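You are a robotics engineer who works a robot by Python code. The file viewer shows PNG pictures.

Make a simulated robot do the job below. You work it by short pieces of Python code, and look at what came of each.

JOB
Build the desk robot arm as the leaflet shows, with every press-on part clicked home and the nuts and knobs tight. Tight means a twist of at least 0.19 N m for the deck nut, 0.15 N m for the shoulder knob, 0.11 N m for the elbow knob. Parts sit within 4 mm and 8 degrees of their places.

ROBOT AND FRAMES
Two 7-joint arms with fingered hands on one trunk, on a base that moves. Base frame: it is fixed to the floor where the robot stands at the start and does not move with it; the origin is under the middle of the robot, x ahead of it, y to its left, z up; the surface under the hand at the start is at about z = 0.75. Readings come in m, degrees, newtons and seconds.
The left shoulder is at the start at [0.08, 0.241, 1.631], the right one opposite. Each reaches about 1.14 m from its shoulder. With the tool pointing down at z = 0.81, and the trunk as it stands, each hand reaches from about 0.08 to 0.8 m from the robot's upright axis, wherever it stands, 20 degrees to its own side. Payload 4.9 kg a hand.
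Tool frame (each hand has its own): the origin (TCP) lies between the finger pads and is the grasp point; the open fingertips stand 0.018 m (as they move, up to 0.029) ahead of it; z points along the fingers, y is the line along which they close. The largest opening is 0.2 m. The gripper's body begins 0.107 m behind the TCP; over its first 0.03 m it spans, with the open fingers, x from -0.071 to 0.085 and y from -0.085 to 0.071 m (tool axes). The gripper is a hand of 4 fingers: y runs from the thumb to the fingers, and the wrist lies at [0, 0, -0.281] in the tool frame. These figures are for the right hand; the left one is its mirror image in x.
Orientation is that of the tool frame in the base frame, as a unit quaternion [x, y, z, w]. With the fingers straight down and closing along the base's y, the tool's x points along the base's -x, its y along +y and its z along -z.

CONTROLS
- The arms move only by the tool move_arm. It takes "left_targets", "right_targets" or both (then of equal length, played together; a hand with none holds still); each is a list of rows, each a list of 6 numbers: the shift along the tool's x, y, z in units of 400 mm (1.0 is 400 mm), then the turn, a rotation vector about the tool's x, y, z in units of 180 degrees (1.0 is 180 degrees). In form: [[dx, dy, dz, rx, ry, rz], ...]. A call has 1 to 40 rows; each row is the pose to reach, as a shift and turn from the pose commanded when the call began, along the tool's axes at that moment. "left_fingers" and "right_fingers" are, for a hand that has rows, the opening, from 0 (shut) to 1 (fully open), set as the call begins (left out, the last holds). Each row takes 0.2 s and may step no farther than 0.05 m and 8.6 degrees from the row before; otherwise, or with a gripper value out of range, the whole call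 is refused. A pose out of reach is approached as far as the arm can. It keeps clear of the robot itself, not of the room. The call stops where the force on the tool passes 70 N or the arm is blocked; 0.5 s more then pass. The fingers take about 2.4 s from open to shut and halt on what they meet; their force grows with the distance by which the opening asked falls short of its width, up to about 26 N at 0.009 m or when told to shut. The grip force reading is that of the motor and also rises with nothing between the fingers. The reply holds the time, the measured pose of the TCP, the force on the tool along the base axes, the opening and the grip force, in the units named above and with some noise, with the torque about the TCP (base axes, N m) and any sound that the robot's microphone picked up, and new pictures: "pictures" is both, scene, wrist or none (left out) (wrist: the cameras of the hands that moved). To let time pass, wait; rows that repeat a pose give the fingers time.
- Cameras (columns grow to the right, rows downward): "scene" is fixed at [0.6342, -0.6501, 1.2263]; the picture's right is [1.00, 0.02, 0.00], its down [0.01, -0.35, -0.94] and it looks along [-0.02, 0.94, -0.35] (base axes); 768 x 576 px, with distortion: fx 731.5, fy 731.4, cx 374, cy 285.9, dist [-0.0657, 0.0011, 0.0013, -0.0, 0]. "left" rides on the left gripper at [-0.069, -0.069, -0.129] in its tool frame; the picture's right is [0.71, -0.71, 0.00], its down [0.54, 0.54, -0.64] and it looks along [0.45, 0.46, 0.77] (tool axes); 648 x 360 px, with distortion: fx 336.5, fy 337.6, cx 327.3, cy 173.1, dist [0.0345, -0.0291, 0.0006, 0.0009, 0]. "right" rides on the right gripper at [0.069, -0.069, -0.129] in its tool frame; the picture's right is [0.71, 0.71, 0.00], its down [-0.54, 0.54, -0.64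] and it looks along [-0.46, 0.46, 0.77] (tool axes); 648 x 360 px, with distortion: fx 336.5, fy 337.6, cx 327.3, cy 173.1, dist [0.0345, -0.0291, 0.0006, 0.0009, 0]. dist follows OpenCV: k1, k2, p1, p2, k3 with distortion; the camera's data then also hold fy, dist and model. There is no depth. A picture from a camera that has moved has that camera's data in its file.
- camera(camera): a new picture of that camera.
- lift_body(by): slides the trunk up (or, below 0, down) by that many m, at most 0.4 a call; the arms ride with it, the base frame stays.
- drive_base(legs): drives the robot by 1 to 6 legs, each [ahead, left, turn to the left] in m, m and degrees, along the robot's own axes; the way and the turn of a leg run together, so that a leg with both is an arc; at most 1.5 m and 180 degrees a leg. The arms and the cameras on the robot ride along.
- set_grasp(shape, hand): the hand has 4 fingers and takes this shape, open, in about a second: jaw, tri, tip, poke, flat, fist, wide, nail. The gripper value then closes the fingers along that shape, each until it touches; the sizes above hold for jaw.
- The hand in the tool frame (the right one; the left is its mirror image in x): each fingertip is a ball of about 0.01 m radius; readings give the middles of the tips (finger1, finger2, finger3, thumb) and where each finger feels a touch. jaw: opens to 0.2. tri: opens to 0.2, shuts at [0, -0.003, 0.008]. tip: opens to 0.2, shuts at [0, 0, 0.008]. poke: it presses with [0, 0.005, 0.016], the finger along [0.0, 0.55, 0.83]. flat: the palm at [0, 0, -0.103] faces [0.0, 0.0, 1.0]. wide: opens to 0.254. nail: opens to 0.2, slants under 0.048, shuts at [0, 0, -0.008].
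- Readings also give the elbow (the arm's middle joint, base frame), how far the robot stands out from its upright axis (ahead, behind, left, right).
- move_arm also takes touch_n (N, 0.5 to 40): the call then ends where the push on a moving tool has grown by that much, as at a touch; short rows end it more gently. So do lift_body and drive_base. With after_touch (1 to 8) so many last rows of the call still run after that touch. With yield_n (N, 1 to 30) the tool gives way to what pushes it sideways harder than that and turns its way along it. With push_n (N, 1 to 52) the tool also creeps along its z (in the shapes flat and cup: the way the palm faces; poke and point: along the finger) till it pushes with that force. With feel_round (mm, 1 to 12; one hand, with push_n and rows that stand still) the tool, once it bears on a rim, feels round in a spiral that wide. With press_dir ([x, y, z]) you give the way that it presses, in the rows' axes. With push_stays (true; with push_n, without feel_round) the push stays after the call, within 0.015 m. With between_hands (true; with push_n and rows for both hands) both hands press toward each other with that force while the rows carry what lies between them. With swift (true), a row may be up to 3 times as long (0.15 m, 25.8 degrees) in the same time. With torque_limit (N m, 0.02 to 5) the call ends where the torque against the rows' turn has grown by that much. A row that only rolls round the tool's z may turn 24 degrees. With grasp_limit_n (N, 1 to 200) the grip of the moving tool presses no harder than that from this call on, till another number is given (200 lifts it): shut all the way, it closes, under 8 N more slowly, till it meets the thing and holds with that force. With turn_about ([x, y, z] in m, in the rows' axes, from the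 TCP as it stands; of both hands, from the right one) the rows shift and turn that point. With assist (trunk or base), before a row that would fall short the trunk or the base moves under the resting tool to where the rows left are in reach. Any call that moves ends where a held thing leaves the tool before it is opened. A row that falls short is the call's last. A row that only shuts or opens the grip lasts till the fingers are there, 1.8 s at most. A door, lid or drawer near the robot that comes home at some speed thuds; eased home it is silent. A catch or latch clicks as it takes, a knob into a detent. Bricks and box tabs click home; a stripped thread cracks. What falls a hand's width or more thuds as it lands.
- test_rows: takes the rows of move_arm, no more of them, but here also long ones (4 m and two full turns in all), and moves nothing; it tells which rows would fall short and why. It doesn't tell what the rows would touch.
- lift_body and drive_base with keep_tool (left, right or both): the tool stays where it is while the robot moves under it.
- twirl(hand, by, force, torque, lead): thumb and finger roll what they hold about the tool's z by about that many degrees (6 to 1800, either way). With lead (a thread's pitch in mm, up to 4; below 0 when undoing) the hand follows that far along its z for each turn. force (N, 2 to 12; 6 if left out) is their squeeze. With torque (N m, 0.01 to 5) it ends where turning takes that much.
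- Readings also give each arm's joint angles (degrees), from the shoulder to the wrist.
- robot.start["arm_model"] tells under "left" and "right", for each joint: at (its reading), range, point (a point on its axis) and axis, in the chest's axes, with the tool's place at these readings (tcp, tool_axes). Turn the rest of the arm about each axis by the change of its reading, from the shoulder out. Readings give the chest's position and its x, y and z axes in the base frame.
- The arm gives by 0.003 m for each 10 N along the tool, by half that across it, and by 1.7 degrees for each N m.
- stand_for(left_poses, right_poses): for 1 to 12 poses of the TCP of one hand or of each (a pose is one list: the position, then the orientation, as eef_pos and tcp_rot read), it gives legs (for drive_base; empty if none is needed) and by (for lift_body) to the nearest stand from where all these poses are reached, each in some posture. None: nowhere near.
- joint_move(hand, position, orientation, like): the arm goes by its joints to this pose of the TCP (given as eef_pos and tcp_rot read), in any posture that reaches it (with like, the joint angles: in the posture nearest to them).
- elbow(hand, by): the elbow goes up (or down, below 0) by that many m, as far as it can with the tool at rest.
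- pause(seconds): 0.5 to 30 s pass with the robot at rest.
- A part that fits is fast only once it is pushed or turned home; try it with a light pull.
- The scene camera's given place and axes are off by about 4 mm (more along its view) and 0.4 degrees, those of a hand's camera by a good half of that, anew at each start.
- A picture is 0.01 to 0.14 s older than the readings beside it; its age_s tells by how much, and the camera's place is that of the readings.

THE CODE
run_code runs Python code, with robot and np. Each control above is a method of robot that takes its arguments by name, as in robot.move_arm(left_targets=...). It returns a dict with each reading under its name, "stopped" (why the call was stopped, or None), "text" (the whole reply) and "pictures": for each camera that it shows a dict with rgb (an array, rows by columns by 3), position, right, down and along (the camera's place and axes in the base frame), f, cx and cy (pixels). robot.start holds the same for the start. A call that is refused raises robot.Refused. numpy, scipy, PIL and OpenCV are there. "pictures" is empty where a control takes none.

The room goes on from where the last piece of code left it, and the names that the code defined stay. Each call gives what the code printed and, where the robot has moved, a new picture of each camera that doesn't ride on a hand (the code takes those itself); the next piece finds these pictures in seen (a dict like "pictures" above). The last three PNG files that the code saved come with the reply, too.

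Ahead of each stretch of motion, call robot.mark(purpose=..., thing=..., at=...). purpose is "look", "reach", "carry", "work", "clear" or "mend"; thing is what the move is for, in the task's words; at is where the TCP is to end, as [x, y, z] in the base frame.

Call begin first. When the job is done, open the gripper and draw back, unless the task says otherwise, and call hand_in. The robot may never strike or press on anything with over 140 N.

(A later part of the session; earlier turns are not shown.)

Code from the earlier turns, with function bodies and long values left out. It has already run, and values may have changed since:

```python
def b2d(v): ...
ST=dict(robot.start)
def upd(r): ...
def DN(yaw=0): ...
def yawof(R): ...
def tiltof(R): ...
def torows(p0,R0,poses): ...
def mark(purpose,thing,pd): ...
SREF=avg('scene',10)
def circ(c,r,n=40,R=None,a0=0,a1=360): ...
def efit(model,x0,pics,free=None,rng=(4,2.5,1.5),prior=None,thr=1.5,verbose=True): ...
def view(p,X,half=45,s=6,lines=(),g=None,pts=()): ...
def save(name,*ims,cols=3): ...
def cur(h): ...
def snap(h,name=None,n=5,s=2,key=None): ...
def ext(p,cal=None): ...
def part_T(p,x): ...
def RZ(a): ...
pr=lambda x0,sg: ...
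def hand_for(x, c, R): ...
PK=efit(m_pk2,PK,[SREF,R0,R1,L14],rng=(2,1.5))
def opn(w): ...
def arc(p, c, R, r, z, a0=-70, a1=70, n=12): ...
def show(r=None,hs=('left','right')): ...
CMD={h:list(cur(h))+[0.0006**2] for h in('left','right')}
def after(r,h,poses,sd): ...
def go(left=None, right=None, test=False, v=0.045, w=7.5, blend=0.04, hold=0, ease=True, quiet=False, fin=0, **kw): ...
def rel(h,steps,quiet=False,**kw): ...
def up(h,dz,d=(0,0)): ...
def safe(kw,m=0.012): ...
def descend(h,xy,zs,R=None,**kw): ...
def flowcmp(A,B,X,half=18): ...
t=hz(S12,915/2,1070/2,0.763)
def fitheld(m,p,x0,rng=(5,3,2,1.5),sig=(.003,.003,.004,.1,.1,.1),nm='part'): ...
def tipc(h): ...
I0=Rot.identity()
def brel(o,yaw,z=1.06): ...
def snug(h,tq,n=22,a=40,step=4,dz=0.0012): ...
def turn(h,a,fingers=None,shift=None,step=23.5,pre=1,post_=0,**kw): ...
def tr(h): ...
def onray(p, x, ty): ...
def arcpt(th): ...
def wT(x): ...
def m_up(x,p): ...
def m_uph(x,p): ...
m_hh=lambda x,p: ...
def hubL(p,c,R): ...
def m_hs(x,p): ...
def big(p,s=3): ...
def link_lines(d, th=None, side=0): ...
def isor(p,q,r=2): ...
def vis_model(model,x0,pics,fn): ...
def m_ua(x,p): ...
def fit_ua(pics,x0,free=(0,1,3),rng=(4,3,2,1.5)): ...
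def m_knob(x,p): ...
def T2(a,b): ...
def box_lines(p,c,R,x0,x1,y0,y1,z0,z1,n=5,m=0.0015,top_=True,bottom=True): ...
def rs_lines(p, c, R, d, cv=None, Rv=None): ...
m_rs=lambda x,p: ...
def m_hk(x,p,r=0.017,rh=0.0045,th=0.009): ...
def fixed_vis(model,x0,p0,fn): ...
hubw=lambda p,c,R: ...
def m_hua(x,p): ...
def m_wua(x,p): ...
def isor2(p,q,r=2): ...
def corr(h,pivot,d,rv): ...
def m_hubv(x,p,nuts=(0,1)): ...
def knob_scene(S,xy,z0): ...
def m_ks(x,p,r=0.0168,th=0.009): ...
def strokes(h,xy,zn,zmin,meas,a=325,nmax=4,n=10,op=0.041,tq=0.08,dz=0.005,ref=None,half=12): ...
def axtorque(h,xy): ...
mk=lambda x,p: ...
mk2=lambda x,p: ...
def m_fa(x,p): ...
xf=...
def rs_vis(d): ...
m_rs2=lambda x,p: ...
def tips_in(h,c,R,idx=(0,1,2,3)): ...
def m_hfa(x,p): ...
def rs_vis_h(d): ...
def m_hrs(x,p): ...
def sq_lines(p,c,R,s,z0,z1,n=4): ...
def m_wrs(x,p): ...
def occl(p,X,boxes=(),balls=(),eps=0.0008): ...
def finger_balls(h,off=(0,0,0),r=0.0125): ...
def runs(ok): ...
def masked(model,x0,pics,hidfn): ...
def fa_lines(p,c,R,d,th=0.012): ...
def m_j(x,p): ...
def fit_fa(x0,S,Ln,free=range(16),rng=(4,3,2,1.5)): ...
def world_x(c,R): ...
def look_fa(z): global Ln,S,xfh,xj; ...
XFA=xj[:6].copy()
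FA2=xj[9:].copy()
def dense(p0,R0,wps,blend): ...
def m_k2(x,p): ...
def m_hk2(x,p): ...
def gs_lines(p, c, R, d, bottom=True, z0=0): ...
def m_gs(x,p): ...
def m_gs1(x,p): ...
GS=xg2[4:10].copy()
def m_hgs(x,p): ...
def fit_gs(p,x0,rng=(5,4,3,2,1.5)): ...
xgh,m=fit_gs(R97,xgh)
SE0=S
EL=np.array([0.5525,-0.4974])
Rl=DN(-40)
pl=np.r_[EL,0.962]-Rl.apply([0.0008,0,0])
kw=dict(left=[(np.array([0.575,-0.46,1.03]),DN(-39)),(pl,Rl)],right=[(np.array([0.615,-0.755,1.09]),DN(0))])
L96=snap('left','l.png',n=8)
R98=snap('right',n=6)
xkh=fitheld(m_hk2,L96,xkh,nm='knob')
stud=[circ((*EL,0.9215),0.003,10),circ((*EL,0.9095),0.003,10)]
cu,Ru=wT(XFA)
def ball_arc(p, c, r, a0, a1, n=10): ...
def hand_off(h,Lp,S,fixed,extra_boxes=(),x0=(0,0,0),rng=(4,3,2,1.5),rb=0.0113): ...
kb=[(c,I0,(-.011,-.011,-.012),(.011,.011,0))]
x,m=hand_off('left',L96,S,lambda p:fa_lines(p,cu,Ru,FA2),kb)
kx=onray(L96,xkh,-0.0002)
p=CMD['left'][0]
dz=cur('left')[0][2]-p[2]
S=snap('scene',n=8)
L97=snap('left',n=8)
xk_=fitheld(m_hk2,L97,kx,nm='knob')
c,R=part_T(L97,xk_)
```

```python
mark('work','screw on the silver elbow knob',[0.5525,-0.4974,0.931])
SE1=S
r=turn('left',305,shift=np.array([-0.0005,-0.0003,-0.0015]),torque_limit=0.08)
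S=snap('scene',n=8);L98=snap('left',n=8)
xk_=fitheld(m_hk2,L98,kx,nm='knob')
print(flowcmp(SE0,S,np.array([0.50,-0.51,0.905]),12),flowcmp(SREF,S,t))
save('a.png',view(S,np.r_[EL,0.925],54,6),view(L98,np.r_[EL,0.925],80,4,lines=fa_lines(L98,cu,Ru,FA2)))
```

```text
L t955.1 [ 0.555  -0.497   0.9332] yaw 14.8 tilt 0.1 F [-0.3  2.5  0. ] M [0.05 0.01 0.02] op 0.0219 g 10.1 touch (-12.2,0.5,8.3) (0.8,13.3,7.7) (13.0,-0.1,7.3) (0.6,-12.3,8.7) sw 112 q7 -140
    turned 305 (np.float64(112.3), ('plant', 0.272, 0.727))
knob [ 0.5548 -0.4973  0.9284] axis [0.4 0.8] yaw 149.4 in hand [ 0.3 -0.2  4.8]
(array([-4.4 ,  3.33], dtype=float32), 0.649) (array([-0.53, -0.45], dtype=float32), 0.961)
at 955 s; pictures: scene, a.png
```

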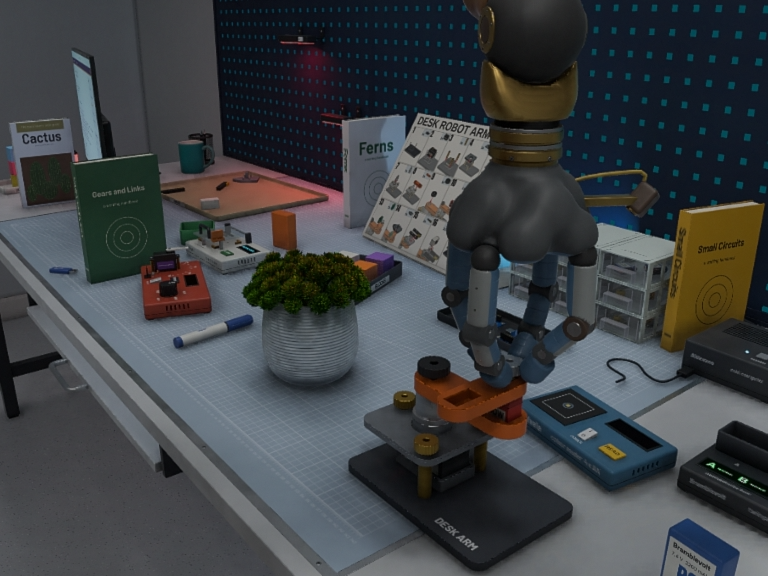

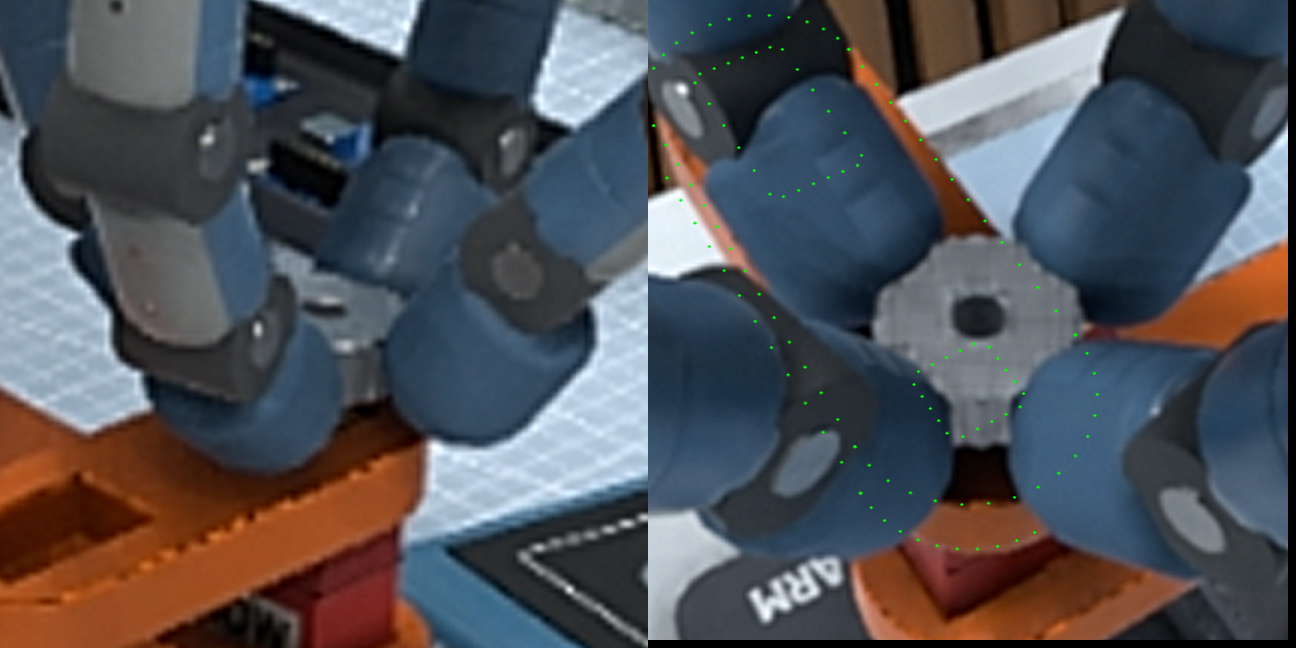

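```python
def m_sk(x,p):
    c=np.array(x[:3]);return [circ(c,0.0128,36),circ(c,0.0034,12),arc(p,c,I0,0.0128,-0.009,-80,80,16)]
def meas_sk(S,z0,free=(2,),Lp=None,show_=True):
    fb=finger_balls('left',r=0.013);x0=np.r_[EL,z0];m=masked(m_sk,x0,[S],lambda p,i,l:occl(p,l,(),fb))
    x=efit(m,x0,[S],free=list(free),rng=(2.5,1.5),verbose=False)
    if show_: save('a.png',view(S,np.r_[EL,0.92],45,7,lines=m(x,S)),view(snap('left',n=4),np.r_[EL,0.922],80,4))
    return x
r=turn('left',-285,fingers=opn(0.036),shift=np.array([-0.0005,0.0003,0]))
S=snap('scene',n=8);zk=meas_sk(S,0.9275)[2];print(zk,tipc('left'),ST['right_opening'] if 'right_opening' in ST else '')
```

```text
L t959.4 [ 0.5519 -0.4981  0.9334] yaw -59.6 tilt 0.1 F [-0.7 -0.7  0.2] M [ 0.02  0.01 -0.01] op 0.0357 g 0.1  sw 73 q7 134
    turned -285 (np.float64(72.8), ('plant', 0.238, 0.631))
0.9275937779816427 [ 0.5527 -0.4983] 0.0092
at 959 s; pictures: scene, a.png
```

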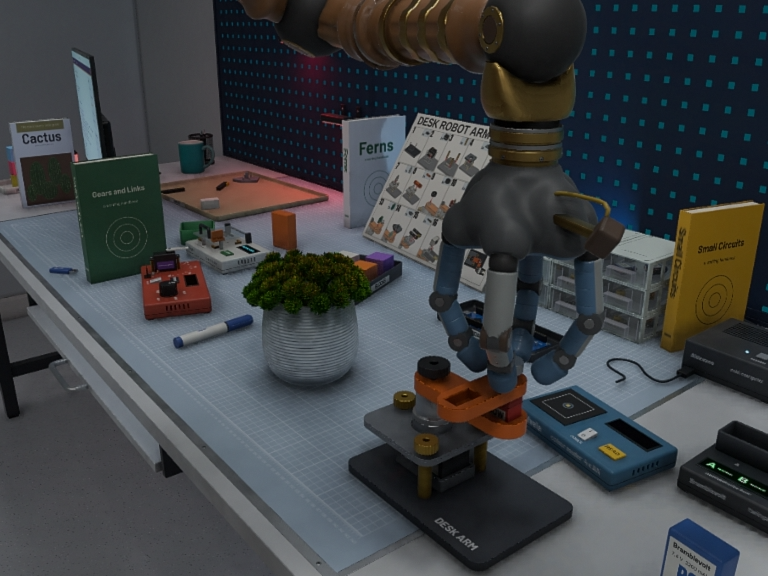

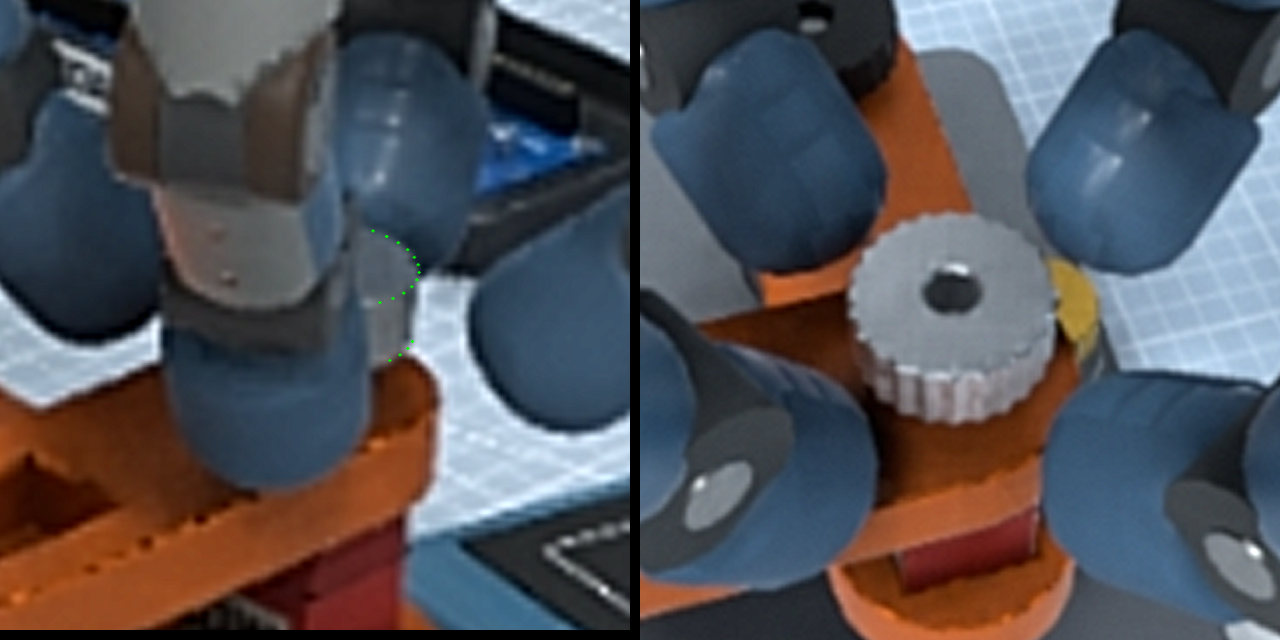

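```python
def sk_strokes(n,zk,a=290,tq=0.07):
    for i in range(n):
        r=turn('left',a,fingers=0.0,shift=np.array([0,0,-0.0007 if cur('left')[0][2]>0.9318 else 0]),grasp_limit_n=10,torque_limit=tq)
        if r['stopped']: return 'torque',zk
        p=cur('left')[0];sh=np.array([0,0,np.clip(0.7*(max(zk-0.001+0.005,0.9313)-p[2]),-0.002,0.001)])
        r=turn('left',-a,fingers=opn(0.036),shift=sh)
        if r['stopped']: return 'stopped back',zk
        S=snap('scene',n=8);z2=meas_sk(S,zk-0.0007)[2];fl=flowcmp(SREF,S,t);print('  z',round(z2,5),fl,tipc('left'),ST['right_opening'])
        if not zk-z2>0.0003: return 'check',z2
        zk=z2
    return 'more',zk
res,zk=sk_strokes(2,zk);print(res,zk)
```

```text
L t963.7 [ 0.5537 -0.4972  0.9317] yaw 9.8 tilt 0.2 F [0.6 3.8 0.4] M [ 0.03 -0.02  0.02] op 0.0234 g 10.3 touch (-11.6,2.2,8.8) (1.5,12.9,8.0) (13.7,-1.3,7.8) (-1.1,-11.7,7.2) sw 113 q7 -145
    turned 290 (np.float64(113.1), ('plant', 0.272, 0.727))
L t968.1 [ 0.5527 -0.4971  0.9337] yaw -59.8 tilt 0.2 F [0.5 1.1 0.2] M [-0.02  0.02 -0.01] op 0.0373 g 0.0  sw 74 q7 134
    turned -290 (np.float64(73.8), ('plant', 0.243, 0.632))
  z 0.92676 (array([-0.49, -0.5 ], dtype=float32), 0.959) [ 0.5524 -0.4967] 0.0092
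L t972.4 [ 0.554  -0.4975  0.932 ] yaw 9.7 tilt 0.1 F [0.4 3.7 1. ] M [0.02 0.04 0.02] op 0.0225 g 10.6 touch (-11.6,0.5,8.3) (-1.6,13.5,7.1) (13.0,-0.3,7.9) (-0.3,-12.6,7.2) sw 114 q7 -145
    turned 290 (np.float64(114.2), ('plant', 0.272, 0.725))
L t976.7 [ 0.5542 -0.499   0.9319] yaw -59.8 tilt 0.2 F [-2.  -0.7 -0.3] M [-0.01  0.01 -0.01] op 0.0358 g 0.0  sw 76 q7 136
    turned -290 (np.float64(75.9), ('plant', 0.25, 0.634))
  z 0.92608 (array([-0.49, -0.46], dtype=float32), 0.962) [ 0.5539 -0.4991] 0.0093
more 0.9260822492907437
at 977 s; pictures: scene, a.png
```

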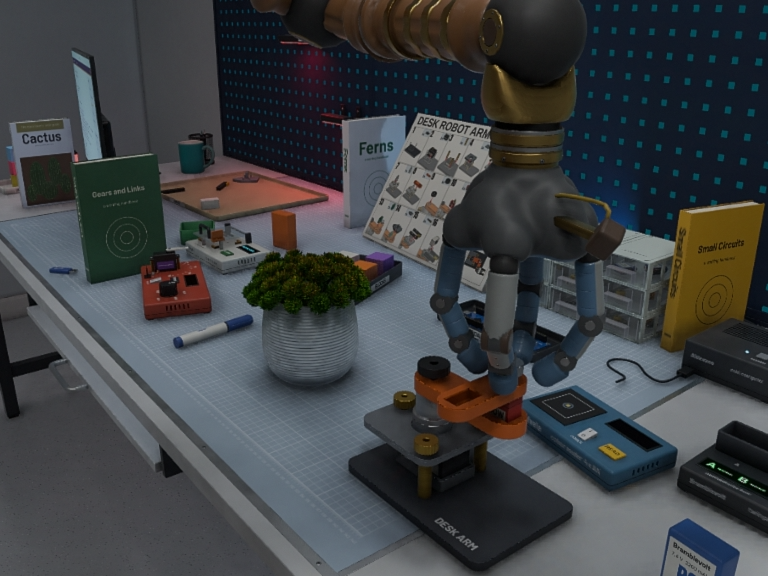

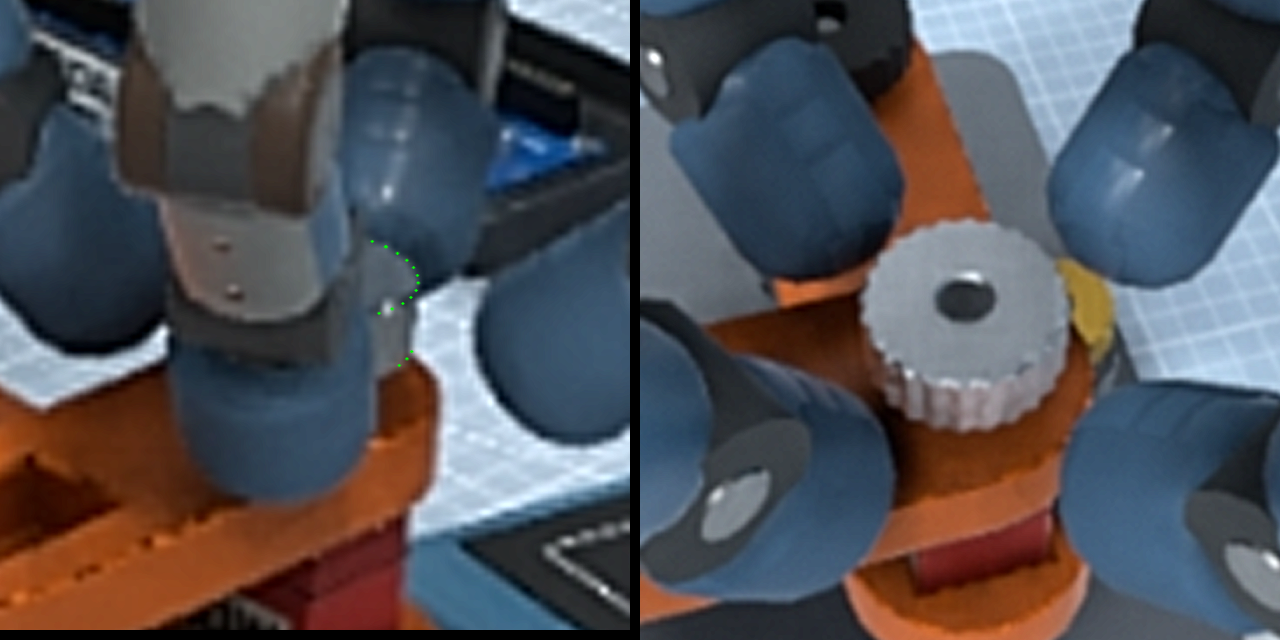

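```python
res,zk=sk_strokes(1,zk);print(res,zk)
if res=='more':
    r=turn('left',290,fingers=0.0,shift=np.array([0,0.0005,0]),step=14,grasp_limit_n=9,torque_limit=0.06)
    print(r['stopped'])
```

```text
L t980.7 [ 0.5523 -0.4962  0.9302] yaw 9.7 tilt 0.4 F [-4.1  1.2  1.8] M [0.08 0.09 0.03] op 0.0192 g 10.0 touch (-14.8,-2.3,9.5) (2.6,13.7,11.4) (10.9,1.2,7.5) (1.3,-13.6,8.3) sw 114 q7 -145
    turned 290 (np.float64(114.2), ('plant', 0.276, 0.73))
L t986.0 [ 0.5532 -0.4953  0.93  ] yaw -59.8 tilt 0.1 F [-0.1 -0.  -0.6] M [-0.01 -0.06  0.  ] op 0.037 g 0.1  sw 74 q7 134
    turned -290 (np.float64(73.6), ('plant', 0.242, 0.629))
  z 0.92511 (array([-0.47, -0.49], dtype=float32), 0.959) [ 0.5539 -0.4951] 0.0093
more 0.9251092609399822
STOPPED: stopped in row 23 (left hand): the torque grew by the amount asked; the commanded pose is now the measured one
L t992.0 [ 0.5541 -0.4971  0.9312] yaw 17.2 tilt 0.3 F [-1.   0.9 -0.4] M [0.03 0.03 0.16] op 0.0205 g 8.1 touch (-12.7,0.3,8.7) (-0.3,13.1,7.8) (13.3,-0.1,8.0) (0.0,-12.1,7.5) sw 114 q7 -137
    turned 283 (np.float64(113.9), ('plant', 0.273, 0.726))
stopped in row 23 (left hand): the torque grew by the amount asked; the commanded pose is now the measured one
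at 992 s; pictures: scene, a.png
```

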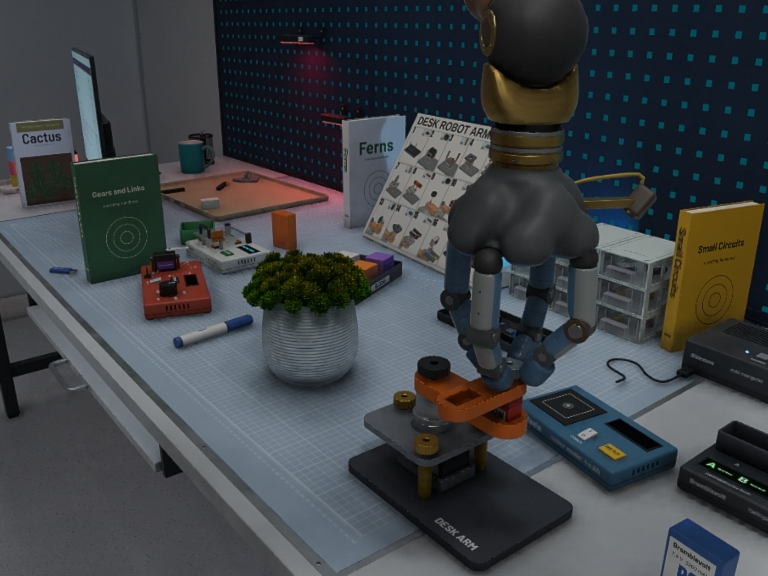

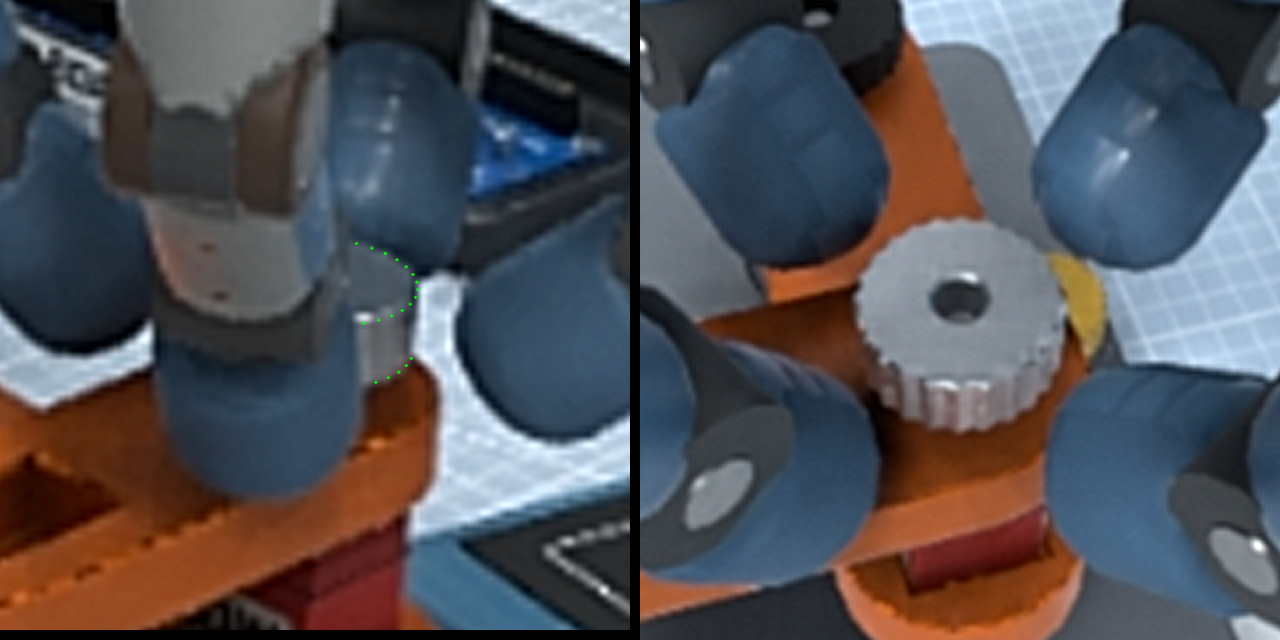

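```python
r=robot.camera(camera='left');print(list(r.keys()))
Ms=[]
for i in range(3):
    r=upd(robot.pause(seconds=0.5));Ms.append((b2d(ST['left_moment'])[2],axtorque('left',EL)))
print(np.array(Ms).round(3),b2d(ST['left_mean force']),ST['left_fingertips'],r.get('heard'))
```

```text
['stopped', 'text', 'taken', 'pictures']
[[0.11  0.113]
 [0.16  0.162]
 [0.16  0.162]] [-0.9363  1.0084  0.31  ] [[-0.0201, 0.0014, 0.0074], [-0.0007, 0.0216, 0.009], [0.0203, 0.0004, 0.0083], [0.0, -0.0191, 0.0076]] None
at 994 s; pictures: scene
```

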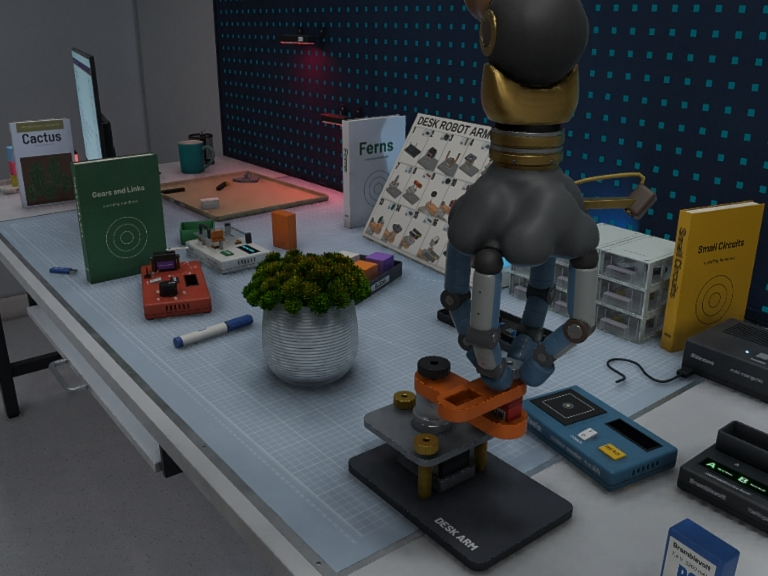

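```python
r=snug('left',0.05,n=13,a=4,step=1.5,dz=0)
Ms=[axtorque('left',EL)]
for i in range(2):
    r=upd(robot.pause(seconds=0.5));Ms.append(axtorque('left',EL))
print(np.array(Ms).round(3),b2d(ST['left_mean force']),r.get('heard'))
S=snap('scene',n=8);print(flowcmp(SREF,S,t),meas_sk(S,0.9243))
```

```text
STOPPED: stopped in row 4 (left hand): the torque grew by the amount asked; the commanded pose is now the measured one
L t994.6 [ 0.5543 -0.4967  0.9296] yaw 17.0 tilt 0.3 F [-0.4 -0.7 -0.4] M [-0.04  0.01  0.22] op 0.0207 g 14.1 touch (-13.1,-0.2,6.6) (-0.4,12.4,7.8) (12.8,0.3,8.1) (0.4,-11.6,8.1) sw 114 q7 -138
    turned 0.3 [[-0.0191, -0.0007, 0.0084], [0.0005, 0.0203, 0.008], [0.0203, 0.0004, 0.0083], [0.0, -0.0191, 0.0076]]
[0.222 0.239 0.23 ] [-0.4813 -0.5118 -0.13  ] None
(array([-0.54, -0.47], dtype=float32), 0.961) [ 0.5525 -0.4974  0.9243]
at 996 s; pictures: scene, a.png
```

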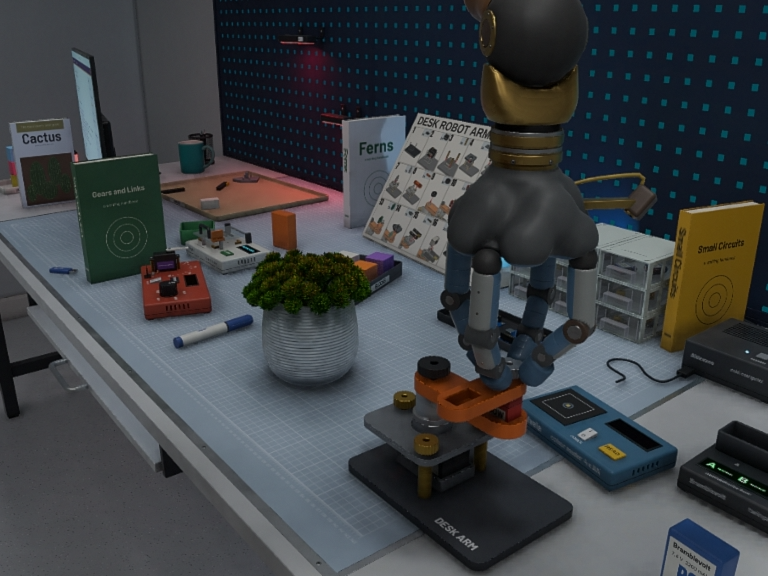

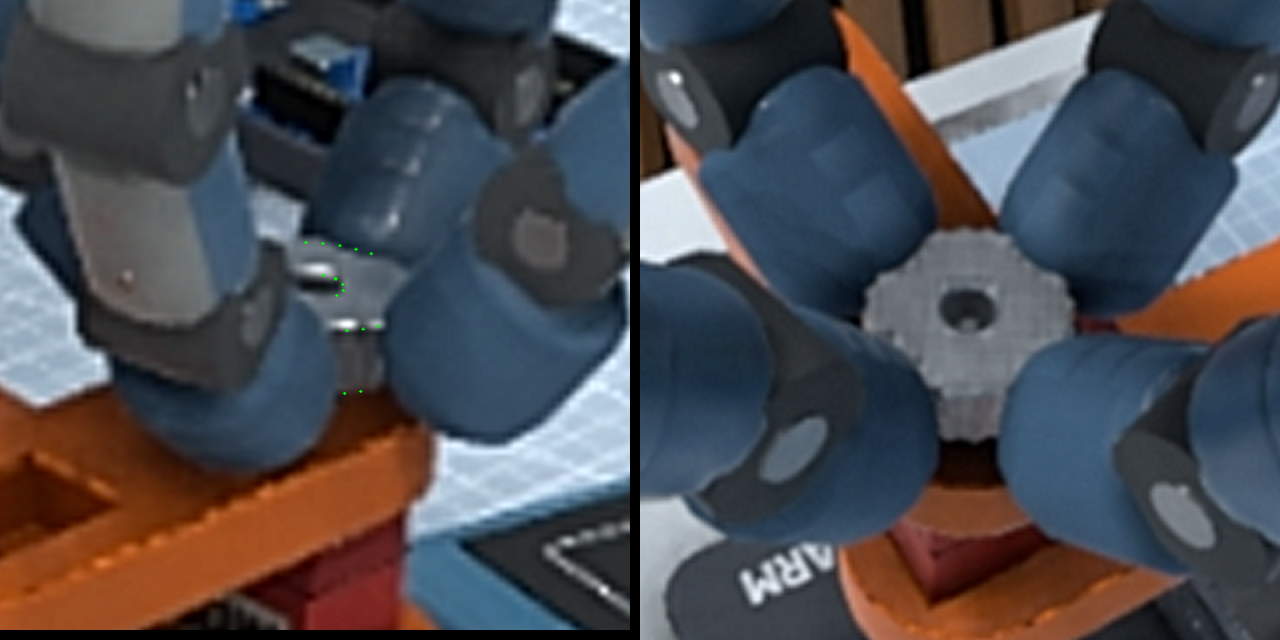

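```python
mark('clear','let go of the silver elbow knob',brel((0.64,0.30),225,1.07)[0])
r=rel('left',[(0,0,0.001)],left_fingers=opn(0.042))
pL=brel((0.64,0.30),222,1.07)
kw=dict(left=[up('left',0.07),(np.array([0.66,-0.33,1.05]),DN(120)),pL])
safe(kw);r=go(**kw,w=8.3)
S=snap('scene',n=10);R99=snap('right',n=8);xgh,m=fit_gs(R99,xgh)
def m_wfa(x,p):
    c,R=wT(x);return fa_lines(p,c,R,FA2)
m=masked(m_wfa,XFA,[S],lambda p,i,l:occl(p,l,[(np.r_[EL,0.91],I0,(-.014,-.014,0),(.014,.014,0.015))]))
xf=efit(m,XFA,[S],free=[0,1,5],rng=(2,1.5));print(XFA)
cu,Ru=wT(xf);PK=cu+Ru.apply([(FA2[4]+FA2[5])/2,0,0]);print('pocket',PK)
save('a.png',view(S,(0.52,-0.497,0.905),64,7,lines=m(xf,S)))
```

```text
L t996.3 [ 0.5541 -0.4966  0.9317] yaw 16.4 tilt 0.4 F [ 0.5  0.4 -0.6] M [-0.   -0.02  0.01] op 0.0222 g 0.0 touch (-12.5,0.0,9.2) (0.3,13.0,8.9) (12.6,-0.2,7.6) (0.6,-12.0,8.3) sw 114 q7 -138
 check left ('plant', 0.131) monitor 0.518 ikerr 0.00 q [  54  103 -112  109   95  -65   20]
31 left hand would fall short: row 27 (row 27: joint 7 at its end (1 is at the shoulder); short by 0.007 m and 183.0 degrees; another posture of the arm reaches the last pose; with assist the robot looks for a place from which the rows are in reach)
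left fingertips at the last pose, as now bent (base frame): [[0.718, 0.297, 1.061], [0.749, 0.318, 1.061], [0.727, 0.35, 1.062], [0.696, 0.328, 1.062]]
Traceback (most recent call last):
  File "code320", line 5, in <module>
    safe(kw);r=go(**kw,w=8.3)
    ~~~~^^^^
  File "code59", line 7, in safe
    c=[check(h,w) for h,w in kw.items()];r=go(test=True,**kw);assert min(c)>m and 'every row' in r['text']
                                                                     ^^^^^^^^^^^^^^^^^^^^^^^^^^^^^^^^^^^^^
AssertionError
at 997 s; pictures: scene
```

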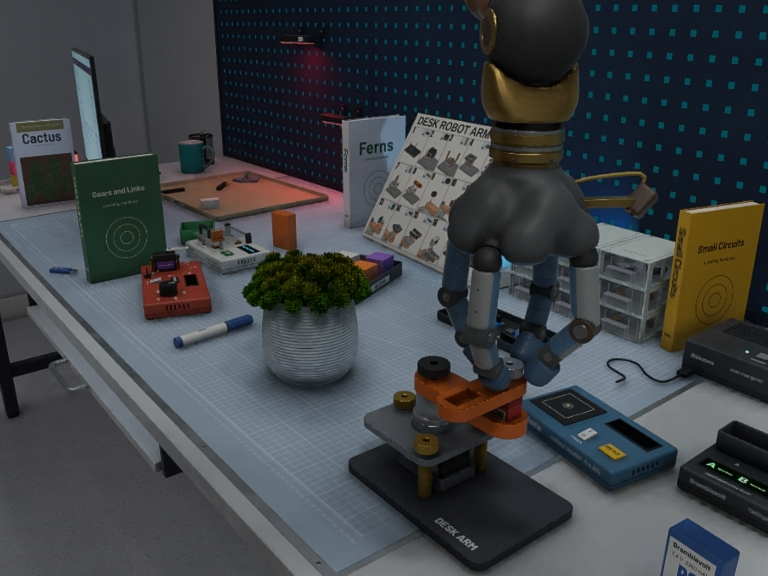

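```python
Lq=snap('left',n=4);save('a.png',view(Lq,np.r_[EL,0.922],80,4))
```

```text
at 997 s; pictures: a.png
```

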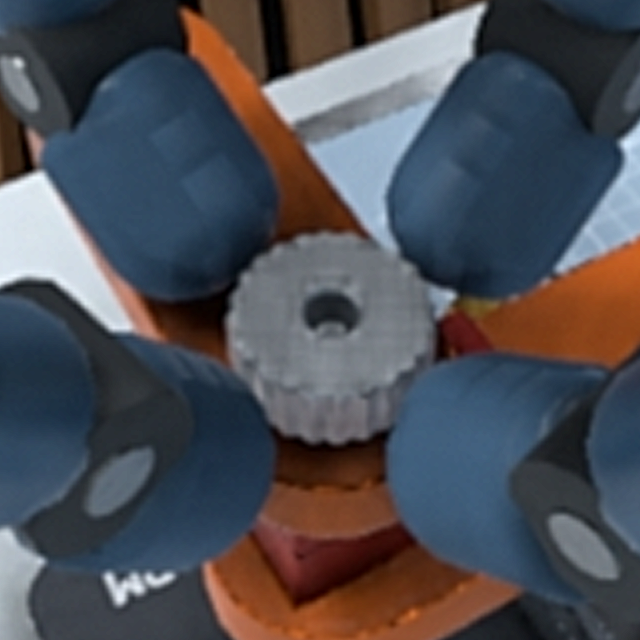

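```python
pL=brel((0.64,0.30),190,1.07)
kw=dict(left=[up('left',0.07),(np.array([0.66,-0.33,1.05]),DN(110)),pL])
safe(kw);r=go(**kw,w=8.3,left_fingers=opn(0.042))
S=snap('scene',n=10);R99=snap('right',n=8);xgh,m=fit_gs(R99,xgh)
def m_wfa(x,p):
    c,R=wT(x);return fa_lines(p,c,R,FA2)
m=masked(m_wfa,XFA,[S],lambda p,i,l:occl(p,l,[(np.r_[EL,0.91],I0,(-.014,-.014,0),(.014,.014,0.015))]))
xf=efit(m,XFA,[S],free=[0,1,5],rng=(2,1.5));print(XFA)
cu,Ru=wT(xf);PK=cu+Ru.apply([(FA2[4]+FA2[5])/2,0,0]);print('pocket',PK)
save('a.png',view(S,(0.52,-0.497,0.905),64,7,lines=m(xf,S)))
```

```text
check left ('plant', 0.131) monitor 0.518 ikerr 0.00 q [  54  103 -112  109   95  -65  -12]
27 every row is in reach
L t1002.2 [ 0.7678 -0.1931  1.0694] yaw -170.4 tilt 0.2 F [-0.5 -0.2 -0.4] M [0.02 0.02 0.01] op 0.0415 g 0.0  sw 123 q7 -13
   err [[0.4, 0.5, -0.6]]
green [ 0.6074 -0.7508  1.0616] axis [-0.4 -1. ] yaw 179.7 in hand [ 7.5  2.  29.4]
fit [   0.5532   -0.4972    0.9099   -0.0046    0.001  -178.8852] n 84/86 med 0.22 px
[   0.5527   -0.4975    0.9099   -0.0046    0.001  -179.1383]
pocket [ 0.4947 -0.4983  0.91  ]
at 1002 s; pictures: scene, a.png
```

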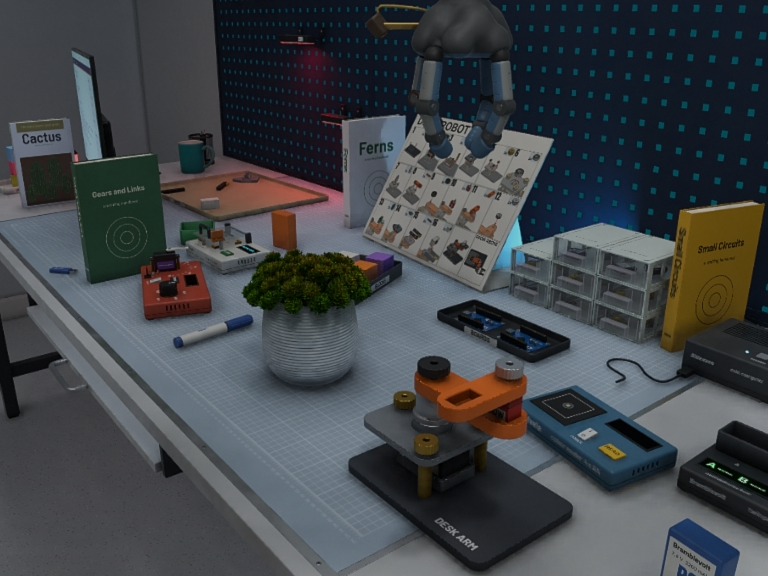

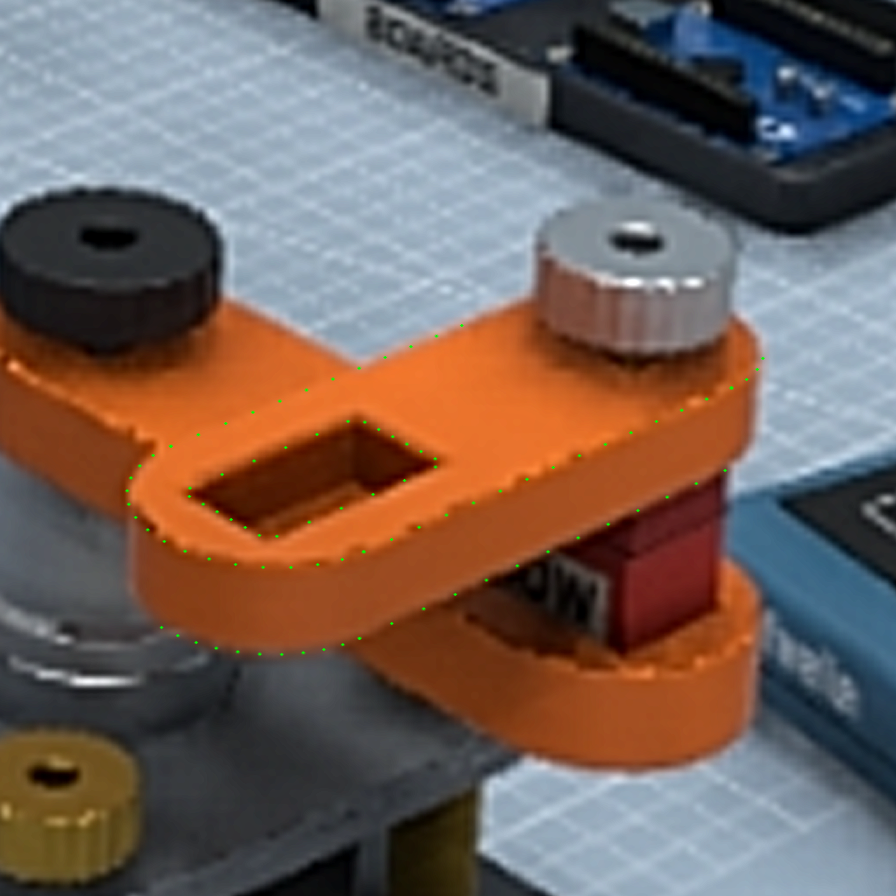

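```python
XFA=xf.copy();cu,Ru=wT(XFA)
GO=PK+Ru.apply([(GS[0]-GS[1])/2,0,0]);print(GO)
mark('carry','green wrist servo into the forearm pocket',[PK[0],PK[1],0.932])
xg_=xgh.copy();pr_,Rr=hand_for(xg_,GO+[0,0,0.010],RZ(XFA[5]));print(pr_,yawof(Rr),tiltof(Rr))
Rr=DN(yawof(Rr));pr_=GO+[0,0,0.010]-Rr.apply(xg_[:3])
kw=dict(right=[(np.array([0.505,-0.53,1.02]),Rr),(pr_,Rr)])
safe(kw);r=go(**kw,v=0.04,fin=1)
S=snap('scene',n=8);R100=snap('right','r.png',n=8)
xgh,m=fit_gs(R100,xgh);c,R=part_T(R100,xgh)
save('a.png',view(S,PK+[0,0,0.015],54,7,lines=gs_lines(S,c,R,GS)),view(R100,PK+[0,0,0.012],76,5,lines=m(xgh,R100)+fa_lines(R100,cu,Ru,FA2)))
```

```text
[ 0.4869 -0.4985  0.91  ]
[ 0.4945 -0.4998  0.9494] 1.3690186538163687 1.16239021514004
 check right ('plant', 0.281) monitor 1.03 ikerr 0.00 q [  25   99 -128  126   73  -54   -4]
10 every row is in reach
R t1005.8 [ 0.4947 -0.5002  0.9489] yaw 1.5 tilt 0.1 F [-0.3  0.3 -0.3] M [0.01 0.01 0.03] op 0.0093 g 14.6 touch - (-0.4,9.3,8.4) - (-0.4,-5.7,8.2) sw 116 q7 -5
   err [[0.4, 0.1, -0.5]]
green [ 0.4868 -0.4986  0.9188] axis [1.5 0.3] yaw -178.1 in hand [ 7.9  1.8 30.2]
at 1006 s; pictures: scene, r.png, a.png
```

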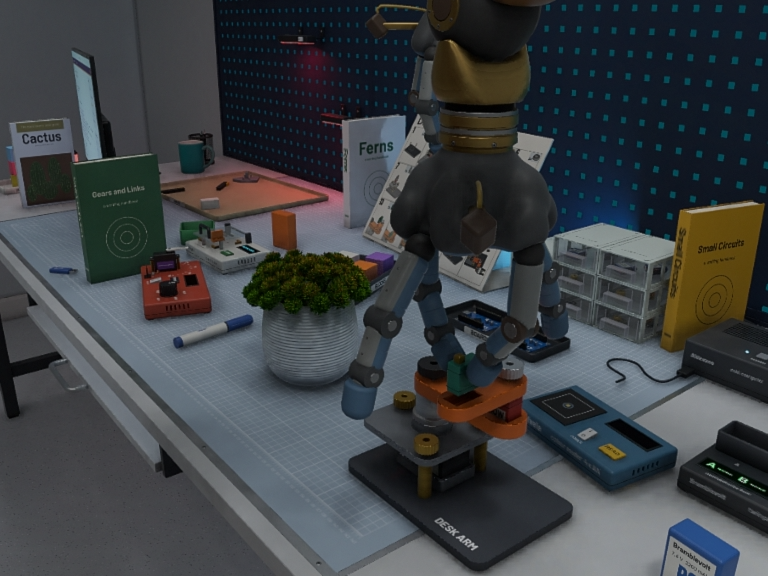

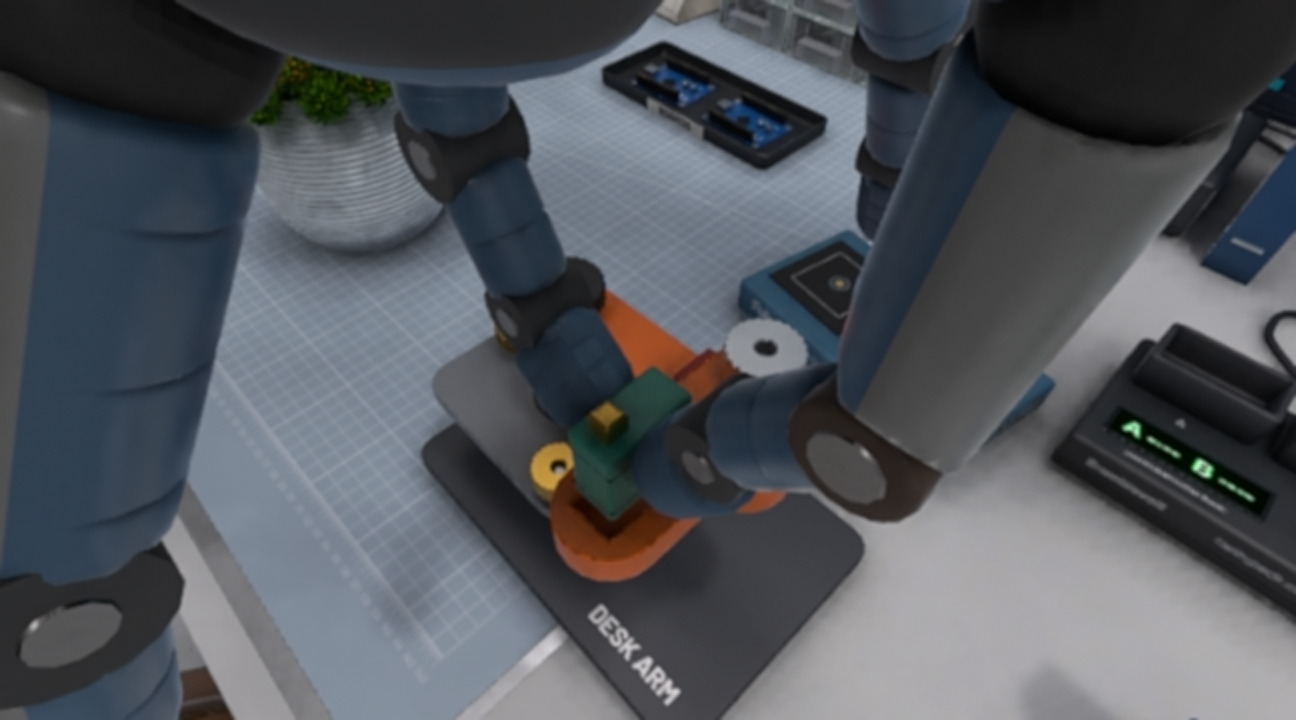

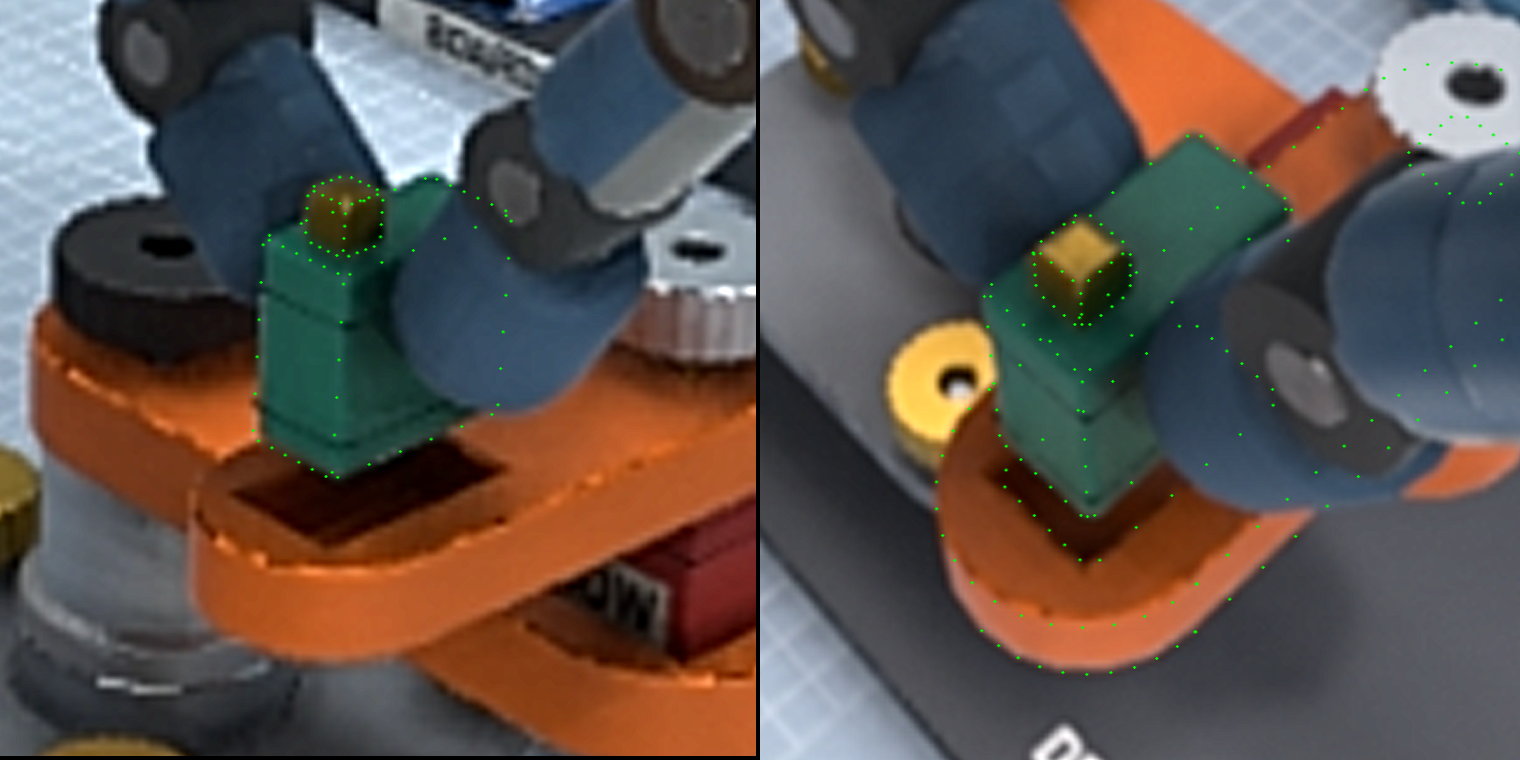

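```python
def jfit(h,Hp,S,xh,held,fixed,hboxes,fboxes=(),d0=(0,0,0),rng=(4,3,2,1.5),rb=0.0125,sig=(.002,.002,.002,.04,.04,.04,.003,.003,.003),others=()):
    # xh: in-hand pose; returns world pose; hboxes: [(lo,hi)] of the held part
    pics=[Hp,S];nh={}
    def mod(x,p):
        c,R=part_T(Hp,x)
        if p is Hp:
            L=held(p,c,R);nh[id(p)]=len(L);return L+[l-x[6:9] for l in fixed(p)]
        L=held(p,c+x[6:9],R);nh[id(p)]=len(L);return L
    x0=np.r_[xh[:6],d0]
    for it in range(2):
        c,R=part_T(Hp,x0);d=x0[6:9];fb=finger_balls(h,d,r=rb);bx=[(c+d,R,lo,hi) for lo,hi in hboxes]
        def hid(p,i,l):
            l=l+(d if p is Hp else 0)
            return occl(p,l,list(fboxes)+bx,fb,eps=0.0025)
        m=masked(mod,x0,pics,hid);x0=efit(m,x0,pics,rng=rng if it==0 else (2,1.5),prior=pr(np.r_[xh[:6],d0],sig),verbose=it==1)
    c,R=part_T(Hp,x0);return x0,c+x0[6:9],R,m
def rep(c,R,tc,tyaw):
    z=R.apply([0,0,1]);print('  off mm',((c-tc)*1e3).round(1),'axis',np.degrees(z[:2]).round(1),'dyaw %.1f'%((R.as_euler('ZYX',degrees=True)[0]-tyaw+180)%360-180))
def knob_lines(p): return [circ((*EL,0.9243),0.0128,20),circ((*EL,0.9243),0.0034,10)]
fx=lambda p:fa_lines(p,cu,Ru,FA2)+knob_lines(p)
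gb=[((-GS[0],-GS[2]/2,0),(GS[1],GS[2]/2,GS[3])),((-.0032,-.0032,GS[3]),(.0032,.0032,GS[3]+GS[5]))]
kbx=[(np.r_[EL,0.91],I0,(-.012,-.012,0),(.012,.012,0.012))]
xq,c,R,m=jfit('right',R100,S,xgh,lambda p,c,R:gs_lines(p,c,R,GS),fx,gb,kbx);rep(c,R,GO,XFA[5])
save('a.png',view(S,PK+[0,0,0.015],54,7,lines=m(xq,S)+fx(S)),view(R100,PK+[0,0,0.012],76,5,lines=m(xq,R100)))
```

```text
fit [ 0.0081  0.0014  0.0296 -3.1333  0.0179  0.0363 -0.0001 -0.0005  0.0001] n 173/186 med 0.26 px
  off mm [-0.4 -1.   9.4] axis [1.4 0.5] dyaw 1.0
at 1006 s; pictures: a.png
```

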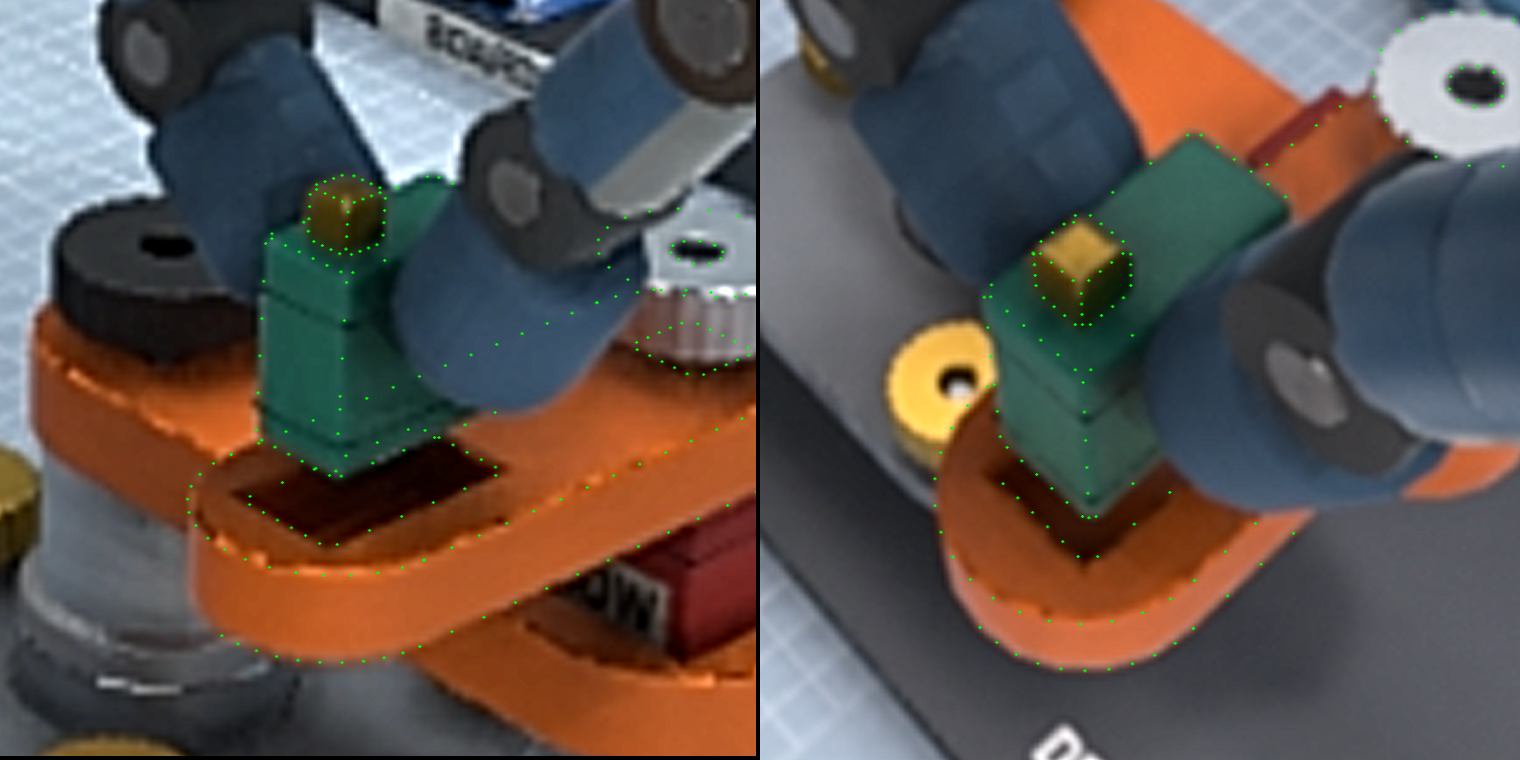

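```python
def lower(h,pivot,d,rv,zs,**kw):
    p1,R1=corr(h,pivot,[d[0],d[1],0],rv);p,R=CMD[h][:2];poses=[(p1+[0,0,-z],R1) for z in zs]
    r=upd(robot.move_arm(**{h+'_targets':torows(p,R,poses)},**kw));after(r,h,poses,0.0005);show(r,(h,));return r
r=lower('right',c+[0.008,0,0],(0.0003,0.0007),[0.2,-0.8,-0.7],[0.002,0.005,0.007,0.009,0.011,0.013,0.015,0.017,0.019,0.021],touch_n=3)
S=snap('scene',n=8);R101=snap('right',n=8)
save('a.png',view(S,PK+[0,0,0.012],54,7),view(R101,PK+[0,0,0.012],76,5))
```

```text
STOPPED: stopped in row 6 (right hand): the force on the tool changed by as much as was asked; the commanded pose now lies on the row's line, as far along as the tool got
R t1007.6 [ 0.496  -0.4993  0.9395] yaw 0.7 tilt 0.7 F [-0.9  0.2  1. ] M [-0.01 -0.01 -0.01] op 0.0098 g 14.5 touch - (0.5,8.0,7.8) - (0.6,-5.8,8.0) sw 116 q7 -2
at 1008 s; pictures: scene, a.png
```

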